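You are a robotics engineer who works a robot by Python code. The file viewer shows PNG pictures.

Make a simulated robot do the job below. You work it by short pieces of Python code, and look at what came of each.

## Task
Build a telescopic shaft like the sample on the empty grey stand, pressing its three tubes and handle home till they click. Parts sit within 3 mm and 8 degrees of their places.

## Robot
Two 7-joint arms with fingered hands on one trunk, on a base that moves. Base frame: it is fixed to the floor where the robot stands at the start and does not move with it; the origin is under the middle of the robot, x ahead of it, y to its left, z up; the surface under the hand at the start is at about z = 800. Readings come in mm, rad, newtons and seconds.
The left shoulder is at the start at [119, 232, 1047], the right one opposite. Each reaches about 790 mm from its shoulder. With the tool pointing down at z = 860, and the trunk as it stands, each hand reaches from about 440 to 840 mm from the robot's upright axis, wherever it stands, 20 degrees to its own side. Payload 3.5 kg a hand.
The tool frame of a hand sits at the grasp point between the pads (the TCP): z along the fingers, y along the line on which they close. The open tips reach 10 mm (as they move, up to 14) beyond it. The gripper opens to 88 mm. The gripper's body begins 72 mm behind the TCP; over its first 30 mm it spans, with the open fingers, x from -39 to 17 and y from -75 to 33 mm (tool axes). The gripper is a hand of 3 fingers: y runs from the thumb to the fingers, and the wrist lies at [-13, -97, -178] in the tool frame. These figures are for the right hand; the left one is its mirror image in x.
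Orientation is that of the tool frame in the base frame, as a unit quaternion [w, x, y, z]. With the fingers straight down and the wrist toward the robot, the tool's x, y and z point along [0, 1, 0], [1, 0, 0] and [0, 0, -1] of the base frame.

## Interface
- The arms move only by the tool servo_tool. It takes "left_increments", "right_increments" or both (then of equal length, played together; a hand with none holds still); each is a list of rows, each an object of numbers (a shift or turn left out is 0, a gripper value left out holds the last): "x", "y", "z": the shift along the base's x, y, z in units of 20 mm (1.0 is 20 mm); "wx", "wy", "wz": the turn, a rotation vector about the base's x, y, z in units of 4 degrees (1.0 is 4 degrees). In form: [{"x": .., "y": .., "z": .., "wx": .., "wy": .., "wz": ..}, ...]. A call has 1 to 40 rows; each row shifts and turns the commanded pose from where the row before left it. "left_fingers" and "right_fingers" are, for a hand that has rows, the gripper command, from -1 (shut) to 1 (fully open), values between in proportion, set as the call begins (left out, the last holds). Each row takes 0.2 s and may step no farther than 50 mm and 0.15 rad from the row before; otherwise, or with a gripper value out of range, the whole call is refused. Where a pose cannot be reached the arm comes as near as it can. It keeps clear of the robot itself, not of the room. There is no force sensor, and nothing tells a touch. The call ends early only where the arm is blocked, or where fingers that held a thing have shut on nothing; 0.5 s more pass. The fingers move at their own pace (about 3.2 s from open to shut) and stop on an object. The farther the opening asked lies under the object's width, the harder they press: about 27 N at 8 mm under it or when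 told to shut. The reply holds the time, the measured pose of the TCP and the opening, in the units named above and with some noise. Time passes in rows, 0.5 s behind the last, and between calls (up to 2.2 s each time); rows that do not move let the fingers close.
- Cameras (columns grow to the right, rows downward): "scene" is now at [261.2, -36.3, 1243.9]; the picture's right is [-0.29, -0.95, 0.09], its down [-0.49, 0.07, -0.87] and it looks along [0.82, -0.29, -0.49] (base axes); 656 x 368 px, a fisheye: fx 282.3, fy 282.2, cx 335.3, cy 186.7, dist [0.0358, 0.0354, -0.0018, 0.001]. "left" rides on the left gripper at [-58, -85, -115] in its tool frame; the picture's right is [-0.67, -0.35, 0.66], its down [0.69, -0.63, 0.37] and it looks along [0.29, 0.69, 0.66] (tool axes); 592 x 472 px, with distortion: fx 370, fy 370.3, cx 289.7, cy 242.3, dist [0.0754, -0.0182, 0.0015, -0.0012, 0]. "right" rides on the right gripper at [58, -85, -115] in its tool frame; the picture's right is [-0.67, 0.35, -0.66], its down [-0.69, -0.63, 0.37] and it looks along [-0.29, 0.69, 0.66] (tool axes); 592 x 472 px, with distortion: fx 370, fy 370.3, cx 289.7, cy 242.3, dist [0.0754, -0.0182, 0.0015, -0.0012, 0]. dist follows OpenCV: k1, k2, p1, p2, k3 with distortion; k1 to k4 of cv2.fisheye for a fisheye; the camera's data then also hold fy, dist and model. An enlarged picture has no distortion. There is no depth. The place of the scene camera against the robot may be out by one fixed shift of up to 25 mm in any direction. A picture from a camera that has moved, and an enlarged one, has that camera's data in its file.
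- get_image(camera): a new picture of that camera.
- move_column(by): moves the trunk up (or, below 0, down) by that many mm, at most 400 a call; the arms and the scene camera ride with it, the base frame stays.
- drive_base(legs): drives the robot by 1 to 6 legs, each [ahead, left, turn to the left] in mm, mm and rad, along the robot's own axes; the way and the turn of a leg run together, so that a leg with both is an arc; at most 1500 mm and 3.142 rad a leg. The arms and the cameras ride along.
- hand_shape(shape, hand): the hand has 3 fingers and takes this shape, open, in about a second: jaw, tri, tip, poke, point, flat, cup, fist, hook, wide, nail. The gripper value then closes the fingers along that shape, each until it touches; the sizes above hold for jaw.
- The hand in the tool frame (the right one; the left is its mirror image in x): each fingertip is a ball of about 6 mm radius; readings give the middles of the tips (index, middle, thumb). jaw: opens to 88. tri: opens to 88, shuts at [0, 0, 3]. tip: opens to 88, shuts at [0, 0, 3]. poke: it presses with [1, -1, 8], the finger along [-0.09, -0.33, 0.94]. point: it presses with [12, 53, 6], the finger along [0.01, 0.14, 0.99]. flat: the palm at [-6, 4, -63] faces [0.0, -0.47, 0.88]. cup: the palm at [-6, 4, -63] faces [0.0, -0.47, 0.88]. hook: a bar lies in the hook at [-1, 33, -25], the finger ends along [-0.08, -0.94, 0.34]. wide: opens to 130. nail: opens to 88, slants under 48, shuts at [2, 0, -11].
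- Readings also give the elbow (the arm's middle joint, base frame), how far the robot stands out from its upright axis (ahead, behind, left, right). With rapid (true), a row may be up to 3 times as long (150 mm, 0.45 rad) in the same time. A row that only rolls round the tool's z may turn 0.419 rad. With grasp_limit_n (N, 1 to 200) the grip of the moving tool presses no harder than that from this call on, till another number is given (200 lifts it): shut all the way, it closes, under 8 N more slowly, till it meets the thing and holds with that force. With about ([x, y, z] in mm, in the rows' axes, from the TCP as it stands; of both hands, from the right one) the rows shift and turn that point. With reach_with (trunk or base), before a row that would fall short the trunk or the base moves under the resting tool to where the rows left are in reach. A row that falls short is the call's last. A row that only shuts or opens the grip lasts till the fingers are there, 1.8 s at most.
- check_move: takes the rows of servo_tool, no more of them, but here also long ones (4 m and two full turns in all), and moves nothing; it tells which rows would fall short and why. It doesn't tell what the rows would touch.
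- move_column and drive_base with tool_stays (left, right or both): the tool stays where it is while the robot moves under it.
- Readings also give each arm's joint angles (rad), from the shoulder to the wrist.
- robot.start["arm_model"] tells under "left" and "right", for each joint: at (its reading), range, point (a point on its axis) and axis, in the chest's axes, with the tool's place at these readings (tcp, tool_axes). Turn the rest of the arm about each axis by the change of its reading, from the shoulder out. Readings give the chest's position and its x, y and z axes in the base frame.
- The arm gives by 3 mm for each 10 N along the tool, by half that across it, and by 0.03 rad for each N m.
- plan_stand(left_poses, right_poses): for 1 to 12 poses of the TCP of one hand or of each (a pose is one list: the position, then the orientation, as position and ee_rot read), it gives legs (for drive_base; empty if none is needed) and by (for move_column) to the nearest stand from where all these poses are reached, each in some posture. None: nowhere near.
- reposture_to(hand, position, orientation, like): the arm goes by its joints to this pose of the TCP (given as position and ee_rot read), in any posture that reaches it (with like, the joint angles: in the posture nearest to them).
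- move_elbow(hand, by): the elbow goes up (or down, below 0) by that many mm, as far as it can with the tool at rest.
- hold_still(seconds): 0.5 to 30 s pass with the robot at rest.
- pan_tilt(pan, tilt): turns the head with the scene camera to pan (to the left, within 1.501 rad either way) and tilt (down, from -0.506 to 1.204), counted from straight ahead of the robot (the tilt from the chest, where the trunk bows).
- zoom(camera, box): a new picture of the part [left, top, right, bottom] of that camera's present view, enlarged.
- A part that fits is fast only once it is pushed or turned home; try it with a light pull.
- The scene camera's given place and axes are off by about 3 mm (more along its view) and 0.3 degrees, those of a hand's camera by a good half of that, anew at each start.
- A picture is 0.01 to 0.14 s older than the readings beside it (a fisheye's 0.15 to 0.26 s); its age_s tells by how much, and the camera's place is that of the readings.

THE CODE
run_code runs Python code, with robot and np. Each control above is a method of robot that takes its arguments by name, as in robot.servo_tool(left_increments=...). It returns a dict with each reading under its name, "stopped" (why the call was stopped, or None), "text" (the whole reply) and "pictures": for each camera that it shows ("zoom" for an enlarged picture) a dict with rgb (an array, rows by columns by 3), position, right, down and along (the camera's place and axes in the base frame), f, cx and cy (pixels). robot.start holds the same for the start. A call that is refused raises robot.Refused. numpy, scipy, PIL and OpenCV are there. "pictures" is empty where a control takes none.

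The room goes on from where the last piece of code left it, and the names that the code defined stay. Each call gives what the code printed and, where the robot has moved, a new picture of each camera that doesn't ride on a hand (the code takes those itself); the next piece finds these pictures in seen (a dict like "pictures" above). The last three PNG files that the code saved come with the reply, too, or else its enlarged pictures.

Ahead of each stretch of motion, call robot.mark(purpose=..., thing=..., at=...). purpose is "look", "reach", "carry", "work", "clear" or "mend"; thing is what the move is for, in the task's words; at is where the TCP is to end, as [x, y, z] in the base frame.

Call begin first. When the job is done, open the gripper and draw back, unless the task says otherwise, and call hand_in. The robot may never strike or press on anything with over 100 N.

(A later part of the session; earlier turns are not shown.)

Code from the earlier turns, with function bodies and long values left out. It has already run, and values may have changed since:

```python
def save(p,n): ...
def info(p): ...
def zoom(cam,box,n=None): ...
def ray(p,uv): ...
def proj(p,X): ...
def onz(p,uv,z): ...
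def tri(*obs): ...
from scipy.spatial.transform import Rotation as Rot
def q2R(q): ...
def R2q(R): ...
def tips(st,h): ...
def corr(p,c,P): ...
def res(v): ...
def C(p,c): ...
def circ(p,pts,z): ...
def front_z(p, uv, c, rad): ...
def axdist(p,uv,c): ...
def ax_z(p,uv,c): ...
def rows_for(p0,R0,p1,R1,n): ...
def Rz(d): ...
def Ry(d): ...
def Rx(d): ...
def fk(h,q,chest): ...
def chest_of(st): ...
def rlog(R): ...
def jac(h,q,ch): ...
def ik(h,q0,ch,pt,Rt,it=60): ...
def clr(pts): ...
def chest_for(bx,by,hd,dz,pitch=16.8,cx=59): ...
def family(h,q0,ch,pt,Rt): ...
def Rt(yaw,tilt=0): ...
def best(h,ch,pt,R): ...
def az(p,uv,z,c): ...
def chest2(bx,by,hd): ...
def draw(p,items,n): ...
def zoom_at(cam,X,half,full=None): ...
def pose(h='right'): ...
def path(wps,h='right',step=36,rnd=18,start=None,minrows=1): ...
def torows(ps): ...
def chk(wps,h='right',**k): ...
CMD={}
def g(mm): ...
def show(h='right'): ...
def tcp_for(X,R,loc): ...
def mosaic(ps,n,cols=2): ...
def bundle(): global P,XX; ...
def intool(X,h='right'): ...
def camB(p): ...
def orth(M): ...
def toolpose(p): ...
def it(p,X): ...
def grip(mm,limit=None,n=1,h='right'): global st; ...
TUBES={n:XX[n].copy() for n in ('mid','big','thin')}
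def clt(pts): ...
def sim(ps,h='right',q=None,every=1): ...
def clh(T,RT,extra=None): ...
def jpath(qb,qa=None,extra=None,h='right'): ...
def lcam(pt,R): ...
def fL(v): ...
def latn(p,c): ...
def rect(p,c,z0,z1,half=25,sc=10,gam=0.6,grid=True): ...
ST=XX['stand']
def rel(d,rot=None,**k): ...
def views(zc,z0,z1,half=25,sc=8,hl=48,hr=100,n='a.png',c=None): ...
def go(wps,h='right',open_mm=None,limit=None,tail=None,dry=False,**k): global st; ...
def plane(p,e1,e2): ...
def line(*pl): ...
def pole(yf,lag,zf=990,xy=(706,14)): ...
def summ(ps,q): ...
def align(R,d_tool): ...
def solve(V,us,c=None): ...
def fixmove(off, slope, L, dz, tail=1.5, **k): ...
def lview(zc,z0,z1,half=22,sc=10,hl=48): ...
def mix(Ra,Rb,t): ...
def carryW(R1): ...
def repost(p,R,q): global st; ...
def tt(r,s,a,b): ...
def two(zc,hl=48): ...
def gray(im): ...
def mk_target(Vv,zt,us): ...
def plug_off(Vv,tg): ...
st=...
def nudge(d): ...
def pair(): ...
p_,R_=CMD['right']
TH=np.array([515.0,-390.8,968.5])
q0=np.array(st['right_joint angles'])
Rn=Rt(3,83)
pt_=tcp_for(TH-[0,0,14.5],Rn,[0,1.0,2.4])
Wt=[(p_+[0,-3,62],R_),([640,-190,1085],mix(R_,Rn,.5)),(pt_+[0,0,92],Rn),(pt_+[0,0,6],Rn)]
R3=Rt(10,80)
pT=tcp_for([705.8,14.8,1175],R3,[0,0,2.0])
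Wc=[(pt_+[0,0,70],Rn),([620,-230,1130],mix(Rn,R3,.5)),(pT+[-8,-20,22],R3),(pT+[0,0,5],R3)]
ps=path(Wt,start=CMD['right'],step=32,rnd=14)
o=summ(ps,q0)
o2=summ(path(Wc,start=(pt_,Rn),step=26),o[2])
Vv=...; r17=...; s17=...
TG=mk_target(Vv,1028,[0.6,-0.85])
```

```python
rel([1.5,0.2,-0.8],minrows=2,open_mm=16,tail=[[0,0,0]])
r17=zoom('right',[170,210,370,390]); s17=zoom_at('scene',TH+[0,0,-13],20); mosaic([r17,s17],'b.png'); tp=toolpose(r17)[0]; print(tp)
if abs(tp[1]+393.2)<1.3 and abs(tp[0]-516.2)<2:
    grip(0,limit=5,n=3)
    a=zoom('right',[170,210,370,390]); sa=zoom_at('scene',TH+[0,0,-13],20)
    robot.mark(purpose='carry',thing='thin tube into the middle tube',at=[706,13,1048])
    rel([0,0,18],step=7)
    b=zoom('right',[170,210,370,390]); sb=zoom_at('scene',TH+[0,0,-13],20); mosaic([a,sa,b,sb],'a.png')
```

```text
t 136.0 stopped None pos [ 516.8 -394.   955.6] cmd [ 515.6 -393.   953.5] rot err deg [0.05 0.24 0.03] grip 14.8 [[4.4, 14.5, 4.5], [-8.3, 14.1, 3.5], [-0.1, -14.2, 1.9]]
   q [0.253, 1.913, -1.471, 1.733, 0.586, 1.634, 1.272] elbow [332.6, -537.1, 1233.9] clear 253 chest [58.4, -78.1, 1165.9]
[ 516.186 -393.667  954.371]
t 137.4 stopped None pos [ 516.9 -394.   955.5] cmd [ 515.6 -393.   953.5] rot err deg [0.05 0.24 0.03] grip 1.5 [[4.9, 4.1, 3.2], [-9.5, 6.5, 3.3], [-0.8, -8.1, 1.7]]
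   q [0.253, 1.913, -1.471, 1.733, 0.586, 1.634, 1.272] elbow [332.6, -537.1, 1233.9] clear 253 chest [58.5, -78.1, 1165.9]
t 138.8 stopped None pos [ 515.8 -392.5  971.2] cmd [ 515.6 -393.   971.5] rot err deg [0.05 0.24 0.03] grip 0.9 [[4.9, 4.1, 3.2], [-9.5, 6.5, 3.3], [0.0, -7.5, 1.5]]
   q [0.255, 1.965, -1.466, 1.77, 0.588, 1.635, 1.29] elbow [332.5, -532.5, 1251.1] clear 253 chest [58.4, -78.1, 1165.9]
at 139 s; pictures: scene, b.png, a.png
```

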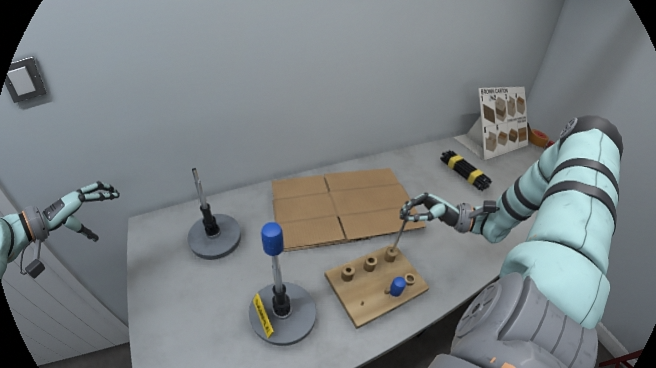

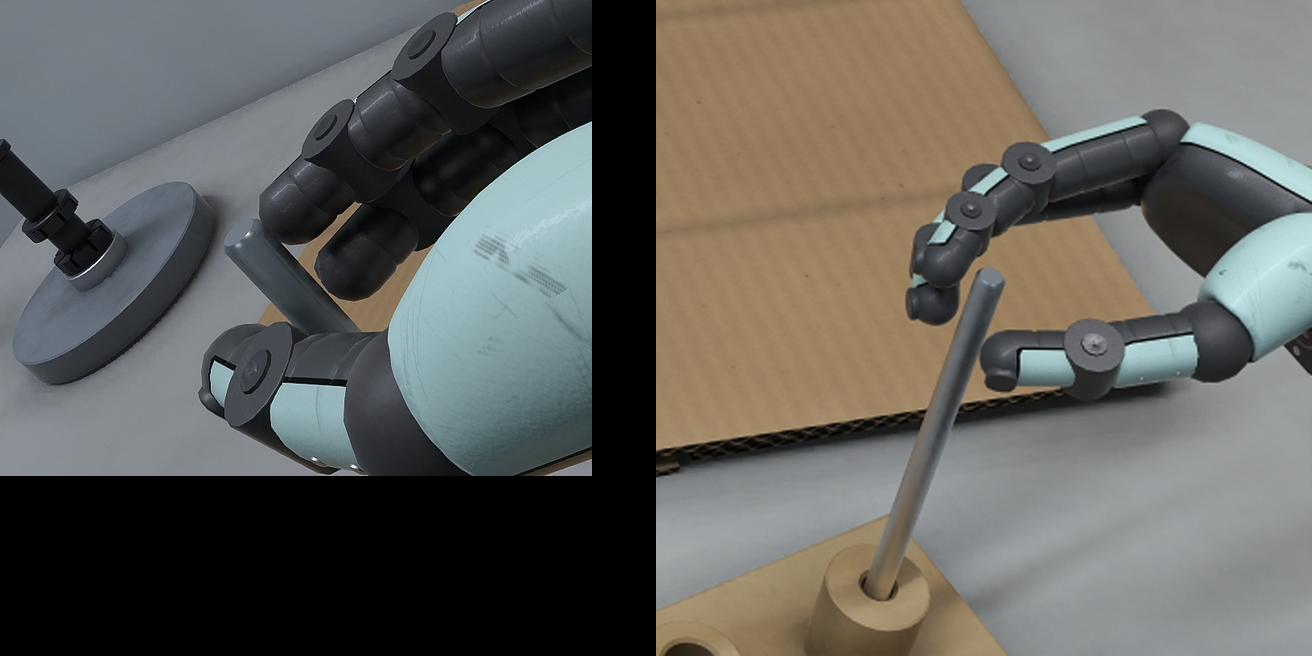

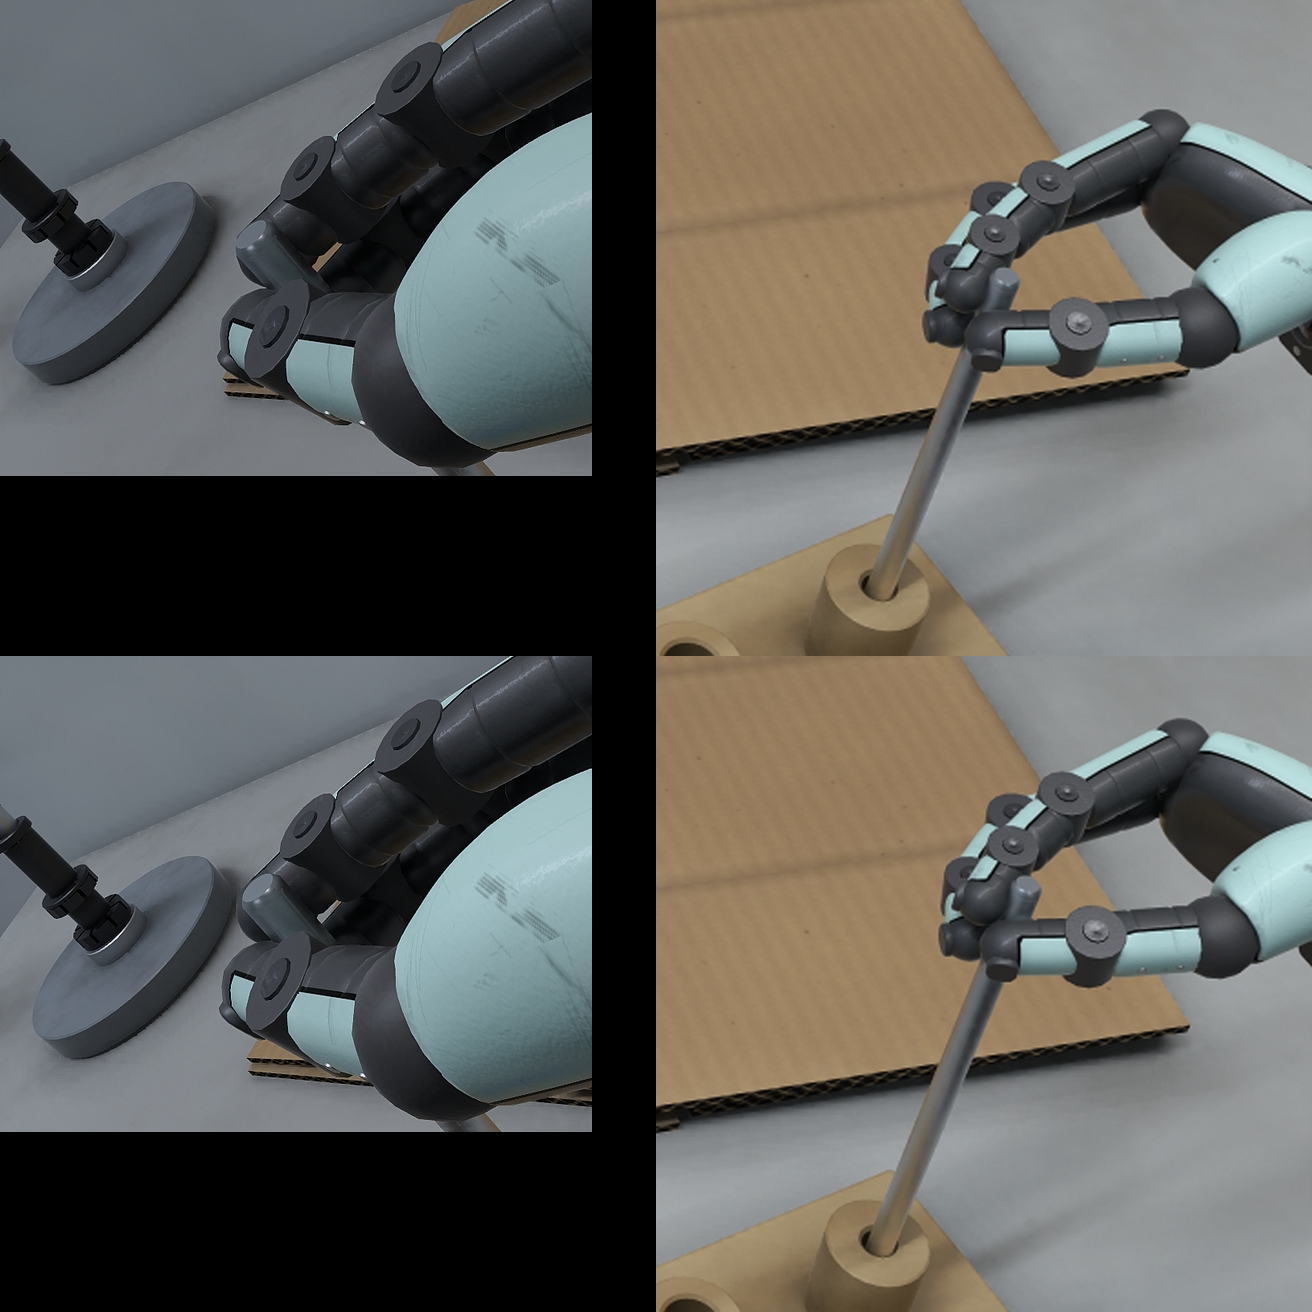

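```python
bx=[215,265,305,337]
z0=zoom('right',bx)
st=robot.hold_still(seconds=2.0); print(st['right_grip_width'],st['right_fingertips'])
z1=zoom('right',bx); s1=zoom_at('scene',TH+[0,0,5],14)
mosaic([z0,z1,s1],'a.png',3)
```

```text
0.9 [[4.9, 4.1, 3.2], [-9.7, 4.9, 3.6], [0.0, -7.5, 1.5]]
at 141 s; pictures: scene, a.png
```

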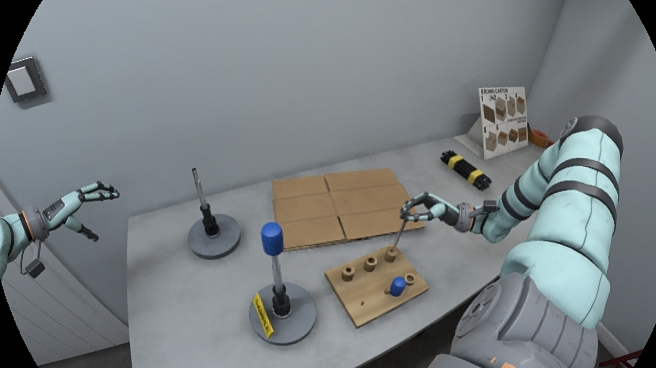

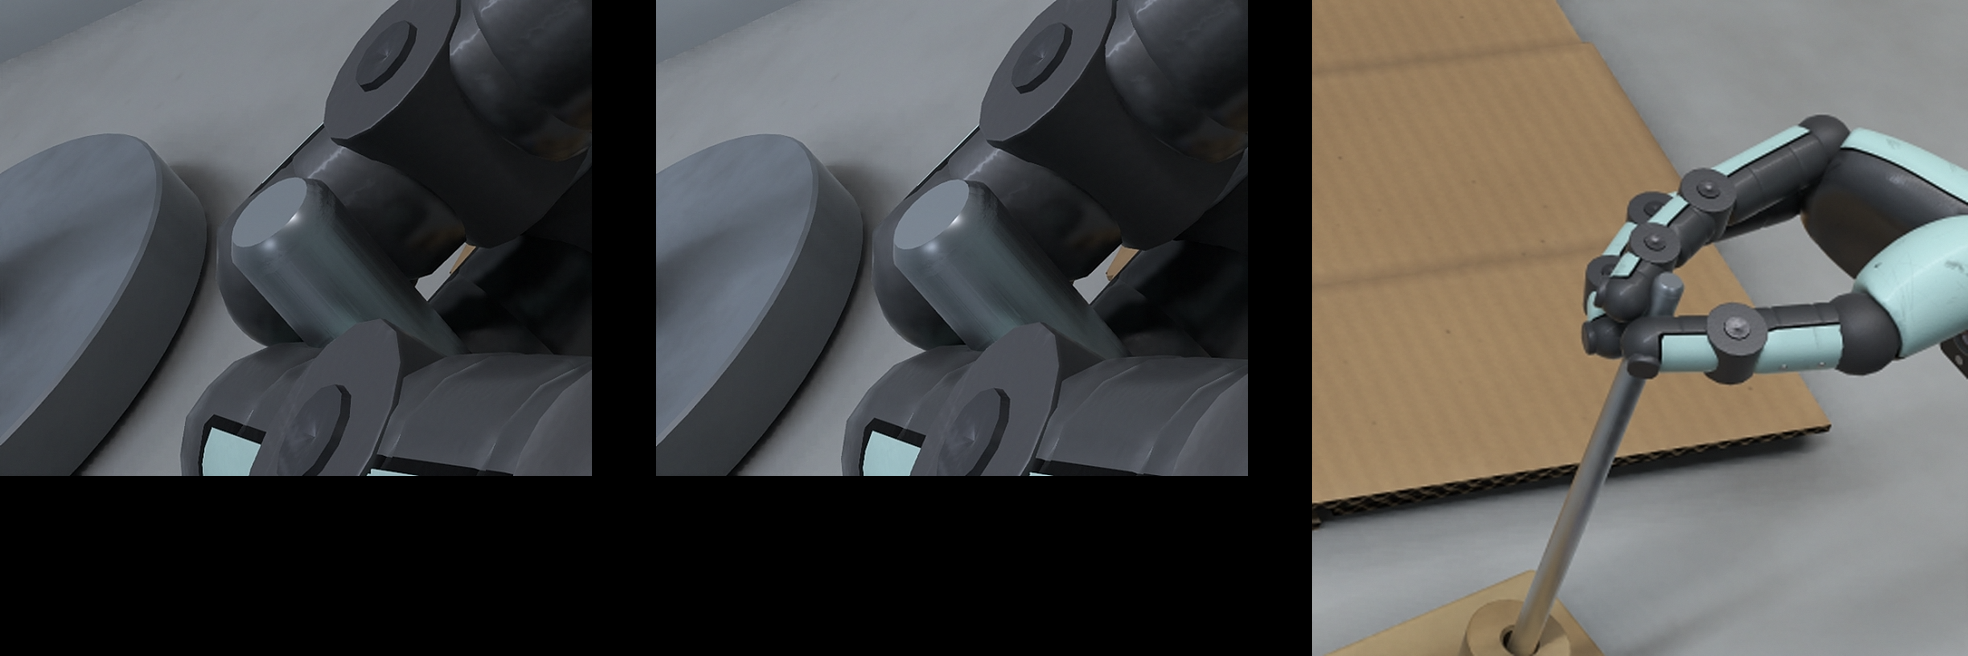

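```python
robot.mark(purpose='mend',thing='thin tube: pinch again on its axis',at=[516,-397,953])
rel([0,0,-18],step=7)
grip(16,limit=4)
r18=zoom('right',[170,210,370,390]); s18=zoom_at('scene',TH+[0,0,-13],20); mosaic([r18,s18],'b.png'); print(toolpose(r18)[0])
```

```text
t 142.3 stopped None pos [ 516.8 -392.7  953.3] cmd [ 515.6 -393.   953.5] rot err deg [0.   0.08 0.21] grip 0.0 [[5.0, 3.3, 2.9], [-9.1, 3.2, 1.4], [-0.4, -3.4, 1.6]]
   q [0.248, 1.908, -1.466, 1.728, 0.586, 1.635, 1.272] elbow [334.8, -538.6, 1234.1] clear 253 chest [58.3, -78.0, 1165.9]
t 143.4 stopped None pos [ 516.4 -392.6  953.5] cmd [ 515.6 -393.   953.5] rot err deg [0.12 0.08 0.1 ] grip 12.9 [[5.2, 14.7, 3.4], [-8.6, 13.8, 4.1], [0.3, -14.4, 2.8]]
   q [0.248, 1.909, -1.468, 1.73, 0.586, 1.635, 1.271] elbow [335.1, -535.9, 1233.6] clear 253 chest [58.4, -78.1, 1165.9]
[ 516.314 -393.264  951.864]
at 143 s; pictures: scene, b.png
```

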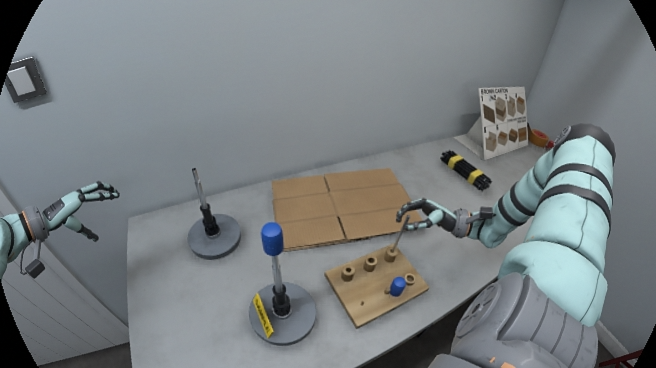

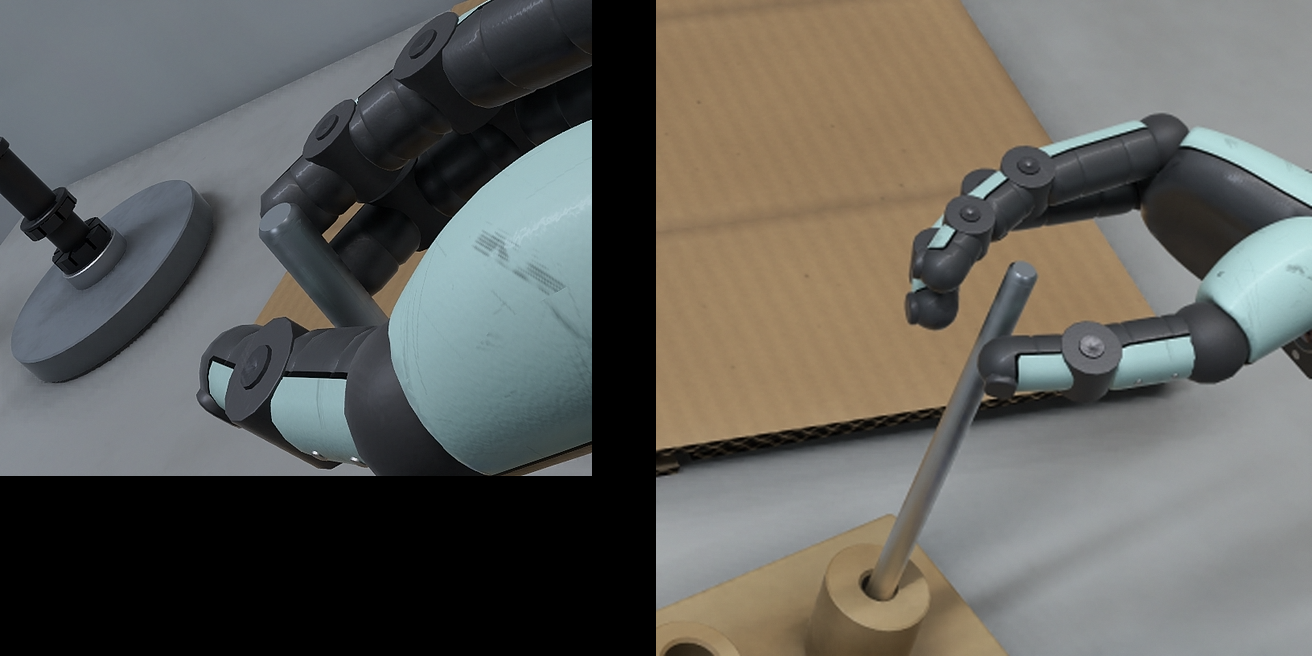

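```python
M={}
for n,a,b in [('top',(277,216),(368,270)),('index',(290,213),(284,265)),('middle',(346,268),(278,307)),('thumb',(238,363),(346,361))]: M[n],e=tt(r18,s18,a,b); print(n,M[n],e)
sock=it(r18,onz(C(s18,'s'),(228,587),848)); d=(sock-M['top']); d/=np.linalg.norm(d); print(sock,d)
def rodat(x): return M['top']+d*(x-M['top'][0])/d[0]
dz=[M[n][2]-rodat(M[n][0])[2] for n in ('index','middle','thumb')]; print('inside by',dz)
dy=rodat(0)[1]-(M['thumb'][1]+(M['index'][1]+M['middle'][1])/2)/2
mv=np.array([0.5,dy,-(0.32*dz[0]+0.18*dz[1]+0.5*dz[2])]); w=toolpose(r18)[1]@mv; print(mv,w)
nudge(w)
r19=zoom('right',[170,210,370,390]); s19=zoom_at('scene',TH+[0,0,-13],20); mosaic([r19,s19],'b.png'); print(toolpose(r19)[0])
```

```text
top [ 12.2   2.4 -10.8] 0.5
index [ 5.  16.   2.6] 1.3
middle [-9.  15.1  2.6] 0.8
thumb [  0.7 -11.5   2.3] 0.5
[-103.1    1.1   12.6] [-0.98  -0.011  0.199]
inside by [np.float64(11.938768430182135), np.float64(9.097484822202949), np.float64(10.76608846487424)]
[  0.5     0.237 -10.841] [  0.836 -10.674   1.787]
t 144.3 stopped None pos [ 518.5 -405.   957. ] cmd [ 516.5 -403.7  955.3] rot err deg [0.12 0.09 0.32] grip 12.9 [[5.2, 14.7, 3.4], [-8.6, 13.8, 4.1], [0.3, -14.4, 2.8]]
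   q [0.239, 1.909, -1.471, 1.693, 0.564, 1.672, 1.281] elbow [335.6, -534.7, 1234.3] clear 253 chest [58.4, -78.1, 1165.9]
[ 517.394 -404.01   956.536]
at 144 s; pictures: scene, b.png
```

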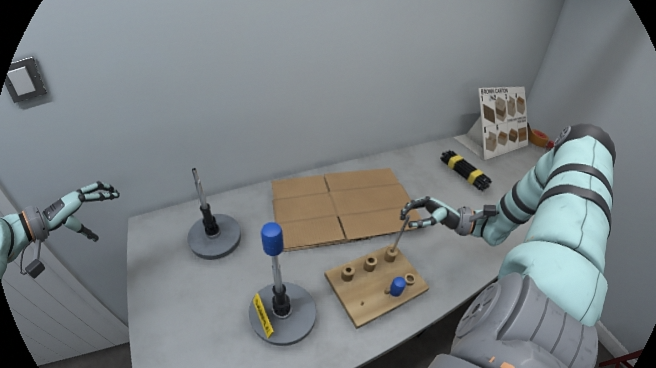

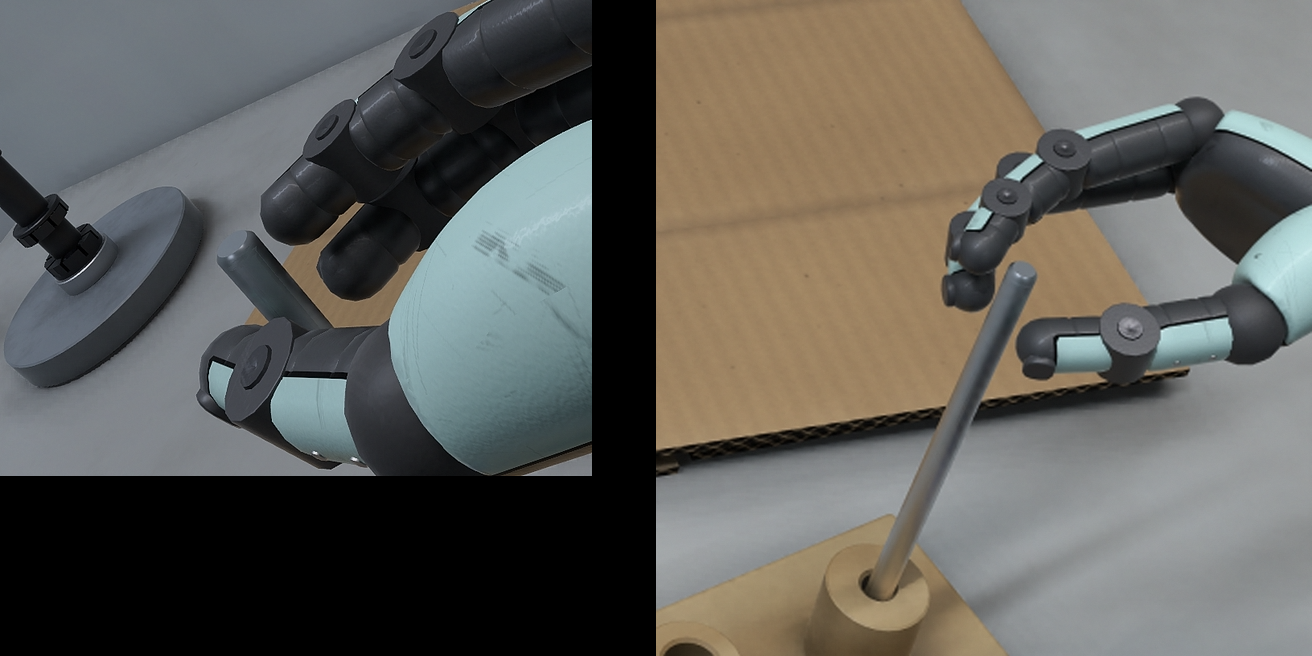

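```python
def rodmeas(r,s,pts,sk):
    M={n:tt(r,s,a,b)[0] for n,(a,b) in zip(('top','index','middle','thumb'),pts)}; print(M)
    sock=it(r,onz(C(s,'s'),sk,848)); d=(sock-M['top']); d/=np.linalg.norm(d)
    rodat=lambda x: M['top']+d*(x-M['top'][0])/d[0]
    dz=np.array([M[n][2]-rodat(M[n][0])[2] for n in ('index','middle','thumb')])
    dy=rodat(0)[1]-(M['thumb'][1]+(M['index'][1]+M['middle'][1])/2)/2
    print('dir',d,'inside by',dz,'dy',dy); return M,d,dz,dy
M,d,dz,dy=rodmeas(r19,s19,[((234,244),(368,270)),((290,213),(321,248)),((346,268),(315,290)),((238,363),(384,343))],(228,587))
Rtool=toolpose(r19)[1]
mv=np.array([M['top'][0]-12.5,dy,-(dz@[.32,.18,.5])]); w=Rtool@mv; print(mv,w)
p_,R_=CMD['right']
go([(p_+w,Rt(3,92))],step=20,tail=[[0,0,0],[0,0,0]])
r20=zoom('right',[170,210,370,390]); s20=zoom_at('scene',TH+[0,0,-13],20); mosaic([r20,s20],'b.png'); print(toolpose(r20)[0])
```

```text
{'top': array([10.7,  1.6,  1.1]), 'index': array([ 4. , 15.9,  3.7]), 'middle': array([-10. ,  15.1,   3.6]), 'thumb': array([ -0.2, -11.6,   3.5])}
dir [-0.982 -0.009  0.191] inside by [ 1.297 -1.527  0.28 ] dy -0.45042662116040955
[-1.8  -0.45 -0.28] [-0.424 -0.516 -1.754]
t 145.8 stopped None pos [ 516.6 -405.   953.7] cmd [ 516.  -404.2  953.5] rot err deg [ 0.06  0.18 -0.13] grip 12.9 [[5.2, 14.7, 3.4], [-8.6, 13.8, 4.1], [0.3, -14.4, 2.8]]
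   q [0.223, 1.819, -1.466, 1.63, 0.524, 1.827, 1.274] elbow [339.1, -540.4, 1206.0] clear 253 chest [58.5, -78.2, 1165.9]
[ 515.932 -403.942  953.576]
at 146 s; pictures: scene, b.png
```

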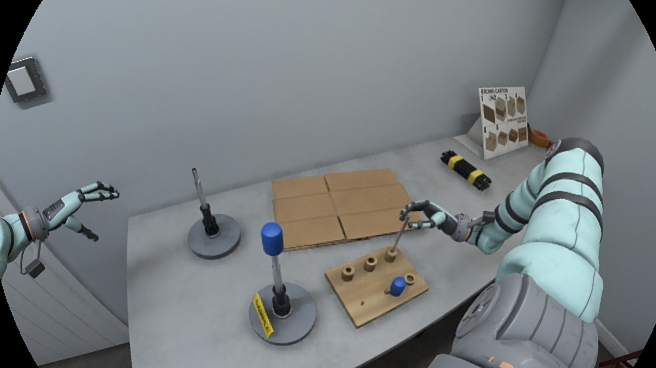

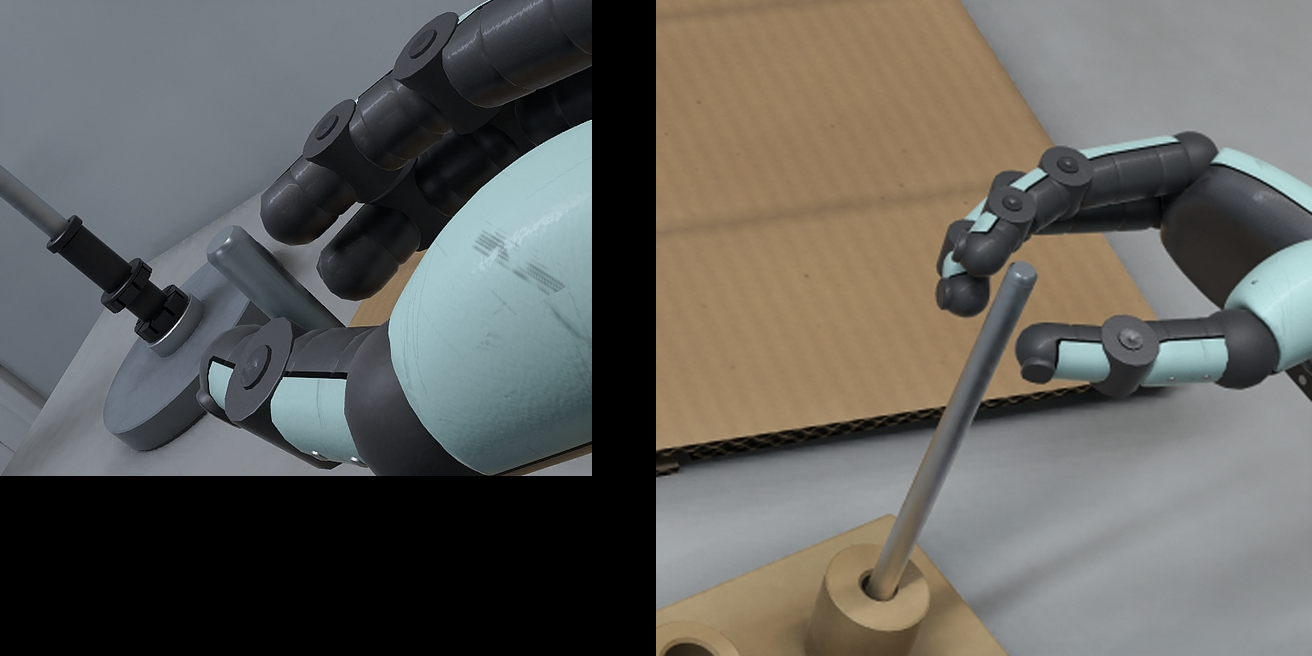

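```python
M,d,dz,dy=rodmeas(r20,s20,[((220,241),(368,270)),((290,213),(324,254)),((346,268),(309,294)),((238,363),(384,347))],(228,587))
if abs(dz@[.32,.18,.5])<1.0:
    grip(0,limit=4,n=3)
    a=zoom('right',[170,210,370,390]); sa=zoom_at('scene',TH+[0,0,-13],20)
    robot.mark(purpose='carry',thing='thin tube into the middle tube',at=[706,13,1048])
    rel([0,-1.2,16],step=7)
    b=zoom('right',[170,210,370,390]); sb=zoom_at('scene',TH+[0,0,-13],20); mosaic([a,sa,b,sb],'a.png')
```

```text
{'top': array([12.7,  2.5,  2.9]), 'index': array([ 4.5, 16.3,  3.5]), 'middle': array([-9.3, 15.9,  3.5]), 'thumb': array([  0.4, -11. ,   3.1])}
dir [-0.999 -0.005  0.036] inside by [ 0.303 -0.198 -0.246] dy -0.11424957841484051
t 147.2 stopped None pos [ 516.5 -405.   953.6] cmd [ 516.  -404.2  953.5] rot err deg [ 0.    0.12 -0.07] grip 1.5 [[4.9, 7.9, 4.2], [-10.4, 7.6, 3.1], [0.0, -8.7, 3.0]]
   q [0.223, 1.819, -1.466, 1.63, 0.524, 1.826, 1.274] elbow [339.1, -540.4, 1206.0] clear 253 chest [58.5, -78.2, 1165.9]
t 148.5 stopped None pos [ 515.4 -404.3  969.1] cmd [ 516.  -405.4  969.5] rot err deg [ 0.    0.12 -0.07] grip 1.3 [[4.9, 7.9, 4.2], [-10.4, 7.6, 3.1], [0.0, -8.7, 3.0]]
   q [0.222, 1.869, -1.463, 1.669, 0.525, 1.833, 1.283] elbow [336.1, -537.1, 1220.9] clear 253 chest [58.5, -78.2, 1165.9]
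at 148 s; pictures: scene, a.png
```

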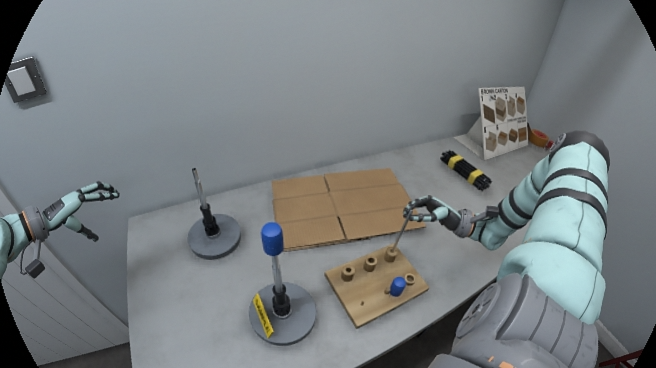

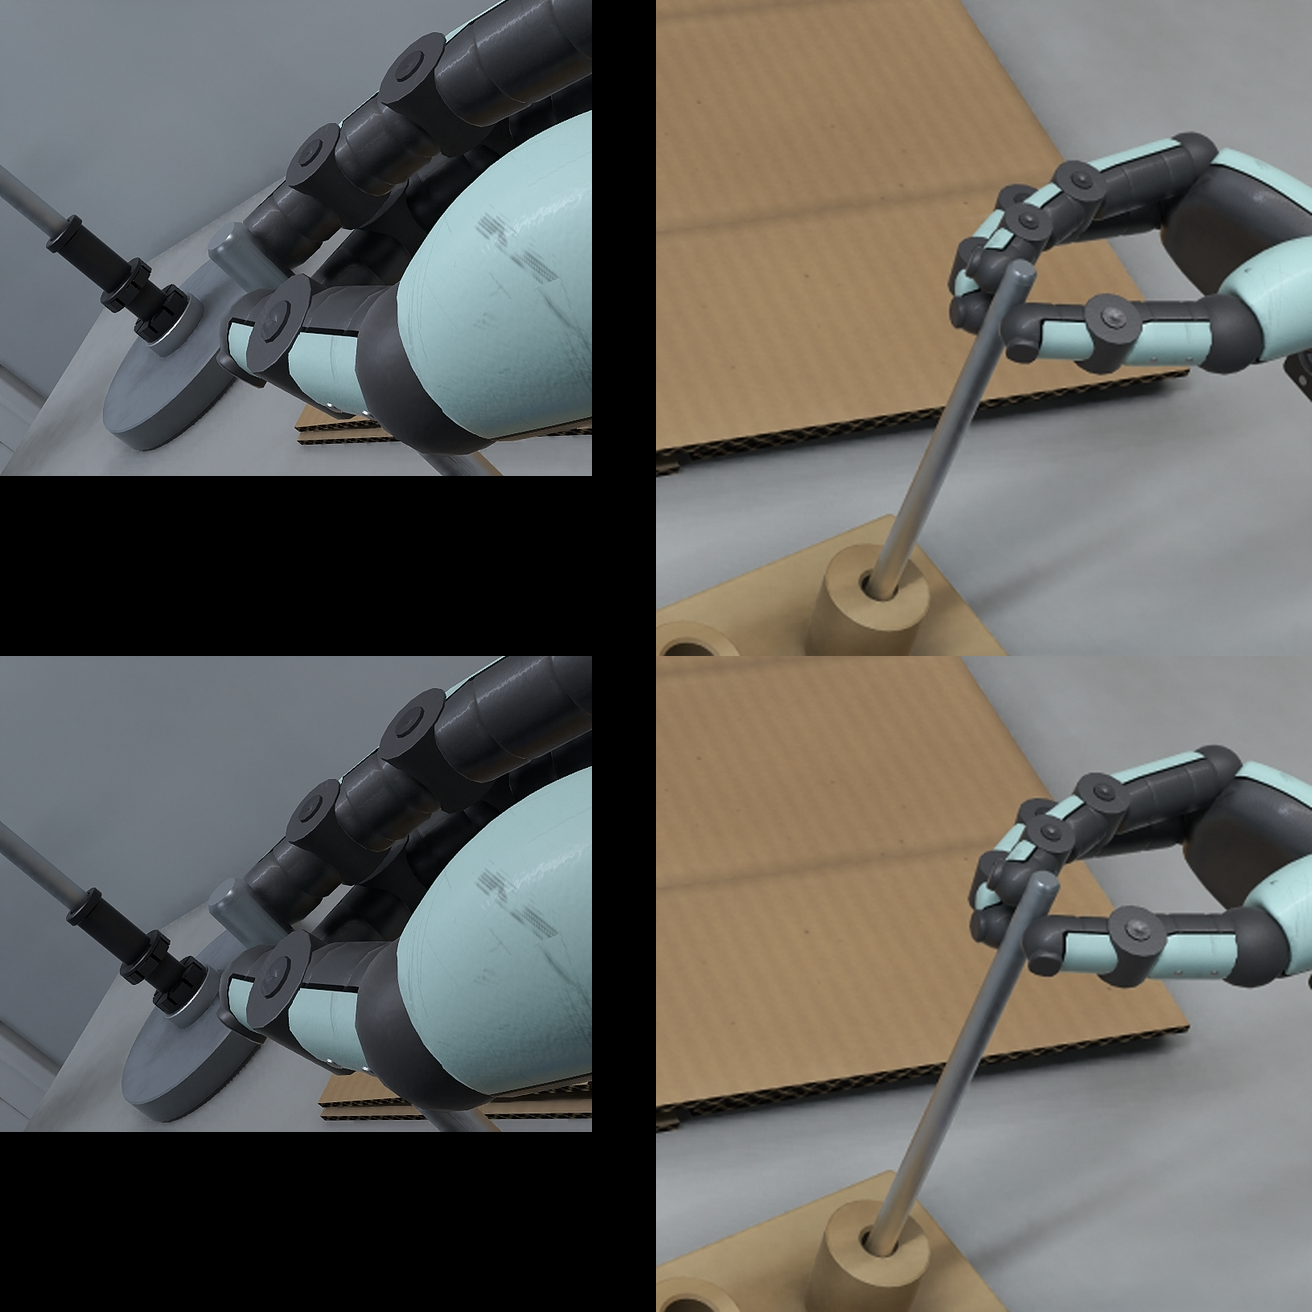

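```python
TUBES.clear(); p_,R_=CMD['right']; ch=chest_of(st); q0=np.array(st['right_joint angles'])
R3=Rt(10,87.5); pT=tcp_for([705.8,14.8,1175],R3,[0,0,3.0])
Wc=[(p_+[0,-3,55],R_),([620,-230,1130],mix(R_,R3,.6)),(pT+[-8,-20,22],R3),(pT+[0,0,5],R3)]
o=summ(path(Wc+[(pT-[0,0,130],R3)],start=CMD['right'],step=26),q0); print(o)
if o[0][:3].min()>40 and o[0][3]>-2:
    go(Wc,tail=[[0,0,-3.5],[0,0,-1.5],[0,0,0],[0,0,0]],step=28)
    V,raw=views(1060,1005,1125,half=25,sc=7,hl=90,hr=130)
    print(plug_off(two(1036),TG))
    zoom('right',[170,210,370,390],'b.png')
```

```text
(array([121., 999., 148.,  -0.]), np.float64(0.14), array([ 0.91,  1.1 , -0.89,  1.53,  0.43,  0.16,  2.33]), array([ 465., -403., 1084.]))
t 153.9 stopped None pos [ 708.3   12.  1176. ] cmd [ 706.3   11.8 1175.1] rot err deg [0.25 0.07 0.05] grip 1.1 [[4.9, 7.9, 4.2], [-10.4, 7.6, 3.1], [-0.8, -7.7, 3.1]]
   q [1.288, 1.333, -1.124, 1.669, 0.583, 0.059, 2.552] elbow [474.6, -415.8, 1187.1] clear 148 chest [59.5, -77.2, 1165.6]
settled tcp [ 705.9   11.9 1174.6]
([np.float64(-4.0), np.float64(-2.18)], np.float64(14.0))
at 154 s; pictures: scene, a.png, b.png
```

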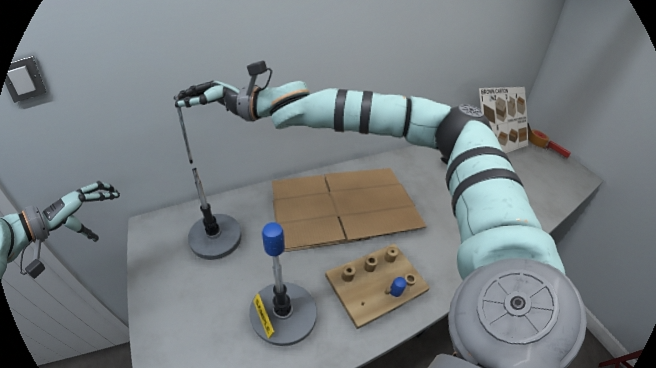

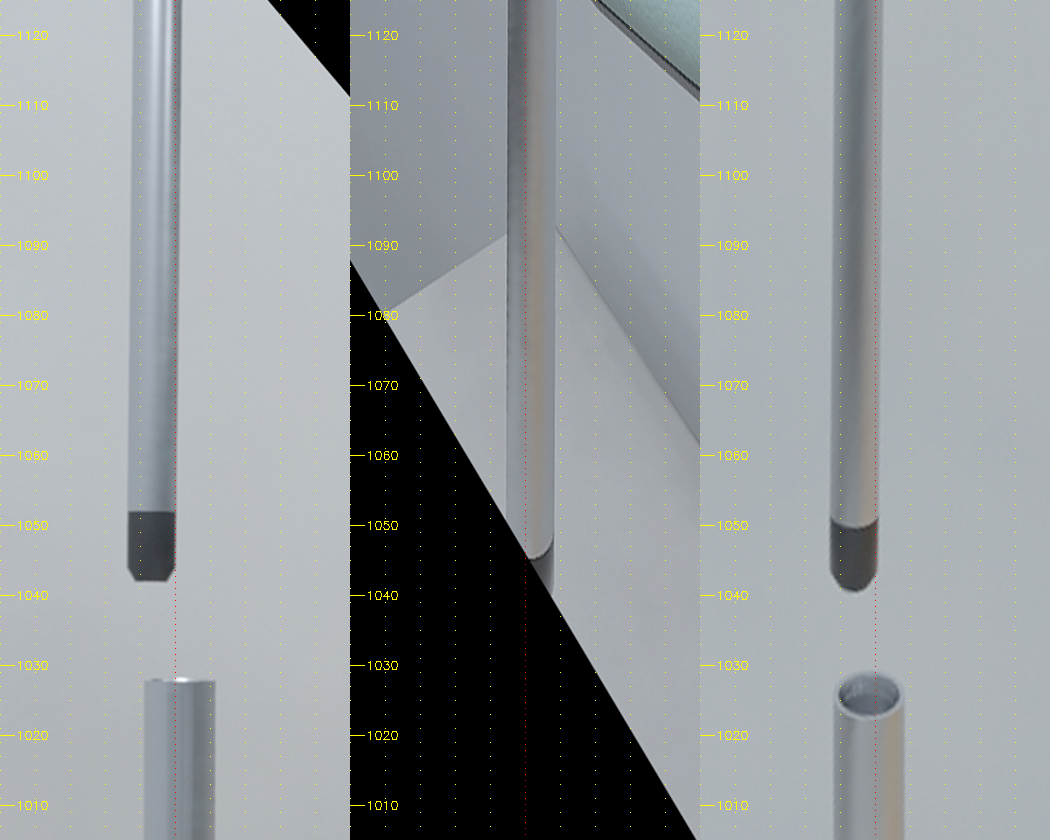

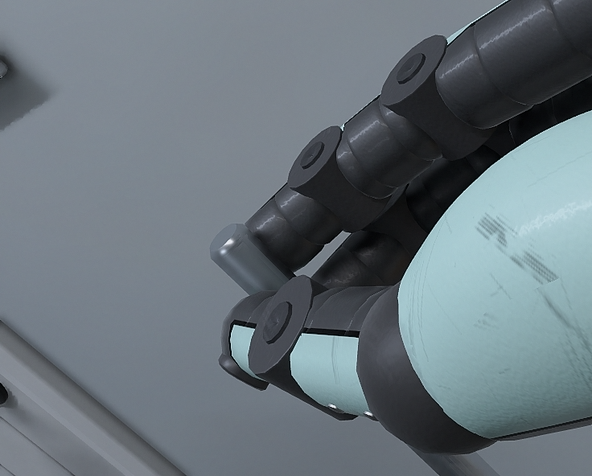

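```python
us,gap=plug_off(two(1036),TG); off=solve(Vv,us); p_,R_=CMD['right']
go([(p_+[-off[0],-off[1],-10],R_)],step=5,tail=[[0,0,-1],[0,0,0],[0,0,0]])
for k in range(2):
    us,gap=plug_off(two(1036),TG); off=solve(Vv,us); print(us,gap,off)
    if np.linalg.norm(off)<1.3 or k==1: break
    nudge([-off[0],-off[1],-0.7])
if np.linalg.norm(off)<1.3:
    p_,R_=CMD['right']
    go([(p_+[-off[0]*.7,-off[1]*.7,-1.2],R_)],tail=[[0,0,-2],[0,0,-2.5],[0,0,-3],[0,0,-4]])
V,raw=views(1060,1005,1125,half=25,sc=7,hl=90,hr=130)
```

```text
t 155.7 stopped None pos [ 703.9    9.4 1164.1] cmd [ 703.4    9.  1164.1] rot err deg [0.25 0.07 0.05] grip 1.1 [[4.9, 7.9, 4.2], [-10.4, 7.6, 3.1], [-0.8, -7.7, 3.1]]
   q [1.22, 1.326, -1.066, 1.686, 0.579, 0.049, 2.527] elbow [473.2, -419.2, 1176.4] clear 141 chest [59.5, -77.2, 1165.7]
[np.float64(0.48), np.float64(-0.4)] 2.8 [-0.794  0.247]
t 157.1 stopped None pos [ 706.     8.8 1152.2] cmd [ 704.     8.9 1151.4] rot err deg [0.25 0.07 0.05] grip 1.1 [[4.9, 7.9, 4.2], [-10.4, 7.6, 3.1], [-0.8, -7.7, 3.1]]
   q [1.175, 1.306, -1.037, 1.674, 0.569, 0.058, 2.501] elbow [468.5, -418.7, 1166.9] clear 138 chest [59.5, -77.4, 1165.7]
settled tcp [ 705.5    9.  1152.4]
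at 157 s; pictures: scene, a.png
```

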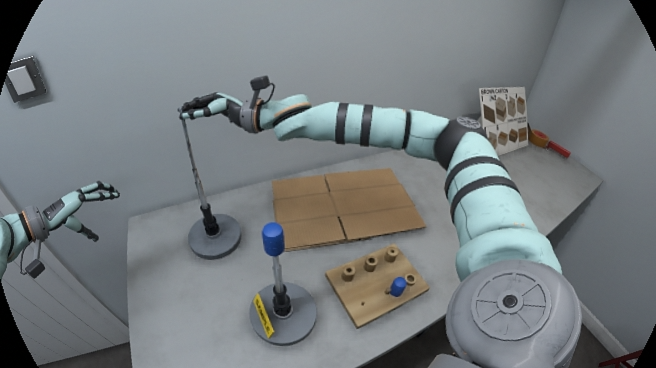

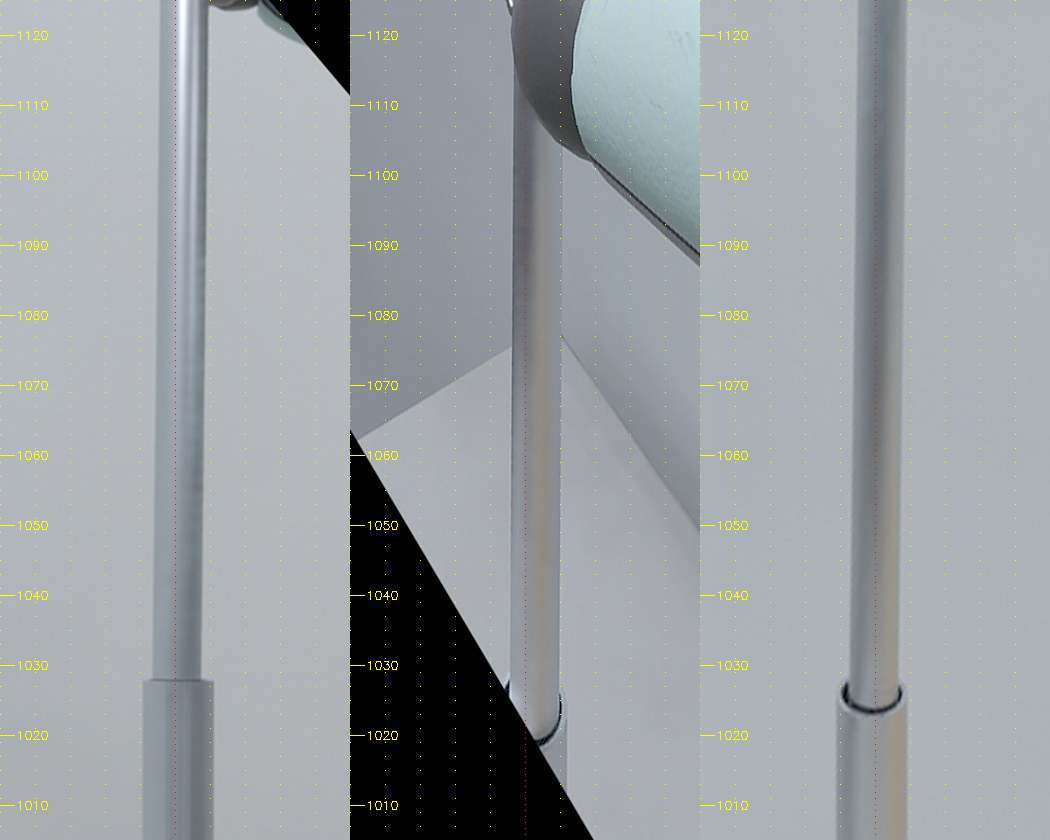

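```python
o=solve(V,[1.15,None,2.0]); p_,R_=CMD['right']; sl=o/130
Rn=Rot.from_rotvec([sl[1],-sl[0],0]).as_matrix()@R_
go([(p_+[-o[0],-o[1],-22],Rn),(p_+[-o[0],-o[1],-97],Rn)],step=11,rnd=5)
V,raw=views(1045,1010,1085,half=22,sc=10,hl=65,hr=130)
```

```text
t 159.6 stopped None pos [ 705.8   10.7 1055. ] cmd [ 703.9   10.9 1054.4] rot err deg [ 0.12 -0.09  0.05] grip 1.1 [[4.9, 7.9, 4.2], [-10.4, 7.6, 3.1], [-0.8, -7.7, 3.1]]
   q [0.923, 1.143, -0.899, 1.588, 0.49, 0.117, 2.32] elbow [465.9, -410.1, 1097.7] clear 120 chest [59.5, -77.2, 1165.6]
settled tcp [ 704.2   10.4 1056.4]
at 160 s; pictures: scene, a.png
```

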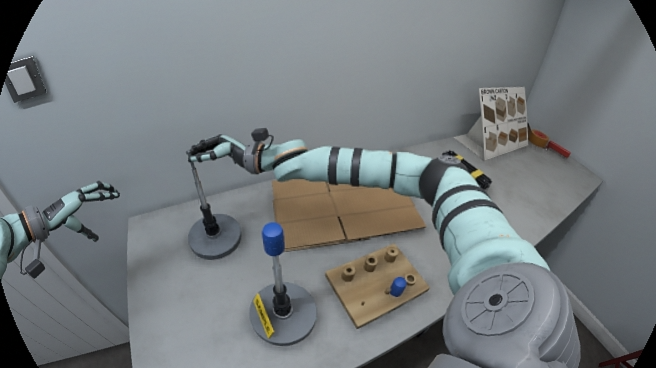

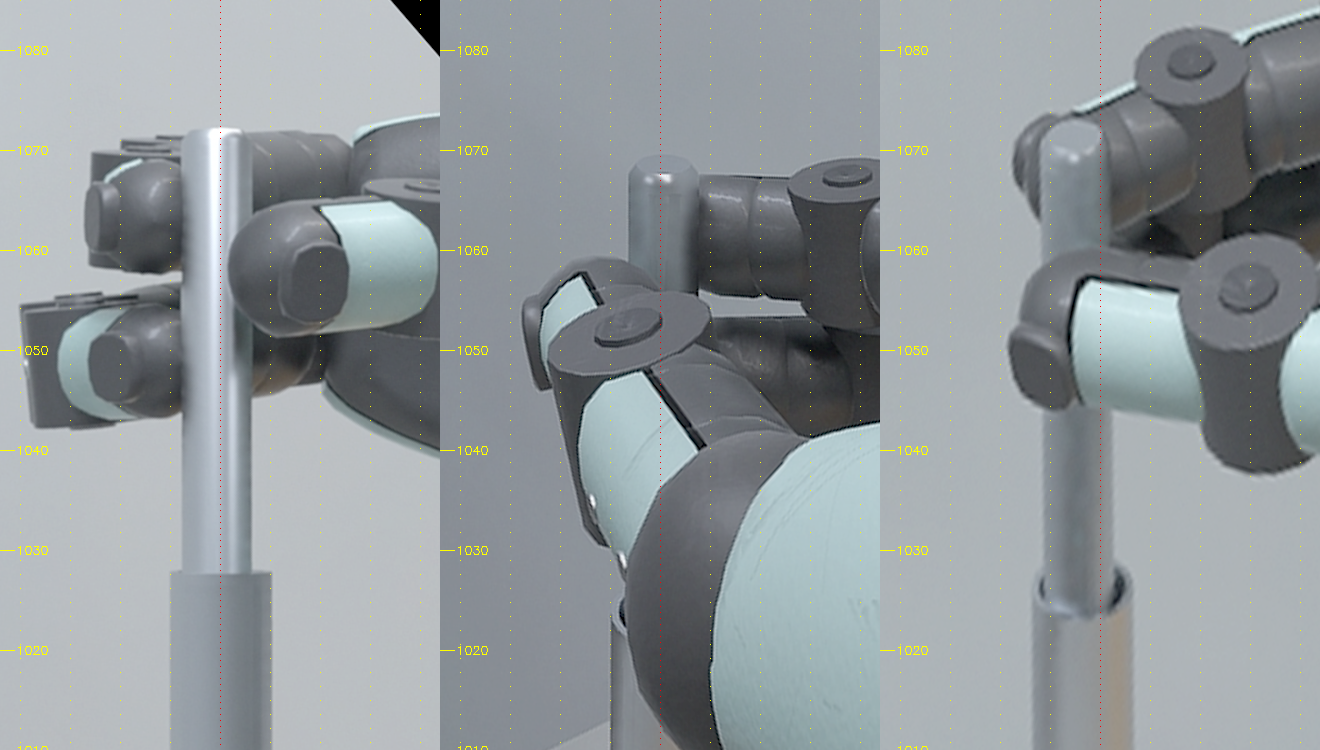

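```python
robot.mark(purpose='work',thing='thin tube: press home and light pull',at=[704,10,1040])
def pair(zc=1047,z0=1020,z1=1076): return np.vstack([lview(zc,z0,z1),lview(830,812,845)])
rel([0,-0.8,-14.5],step=3,limit=7)
B=pair()
rel([0,0,8.5],step=3)
D=pair()
mosaic([B,D],'a.png',2)
```

```text
t 161.2 stopped None pos [ 704.9   10.3 1044.5] cmd [ 703.9   10.1 1039.9] rot err deg [ 0.24 -0.08  0.16] grip 1.3 [[3.6, 6.9, 3.3], [-8.4, 8.9, 4.1], [1.1, -7.5, 3.0]]
   q [0.894, 1.119, -0.887, 1.567, 0.476, 0.14, 2.293] elbow [465.4, -410.9, 1082.3] clear 119 chest [58.9, -76.8, 1167.0]
t 162.6 stopped None pos [ 705.2    9.9 1047.3] cmd [ 703.9   10.1 1048.4] rot err deg [ 0.04  0.19 -0.02] grip 1.8 [[3.6, 6.9, 3.3], [-8.4, 8.9, 4.1], [0.2, -7.4, 2.2]]
   q [0.904, 1.133, -0.892, 1.581, 0.487, 0.126, 2.302] elbow [462.8, -408.2, 1090.7] clear 120 chest [60.7, -77.2, 1165.4]
at 163 s; pictures: scene, a.png
```

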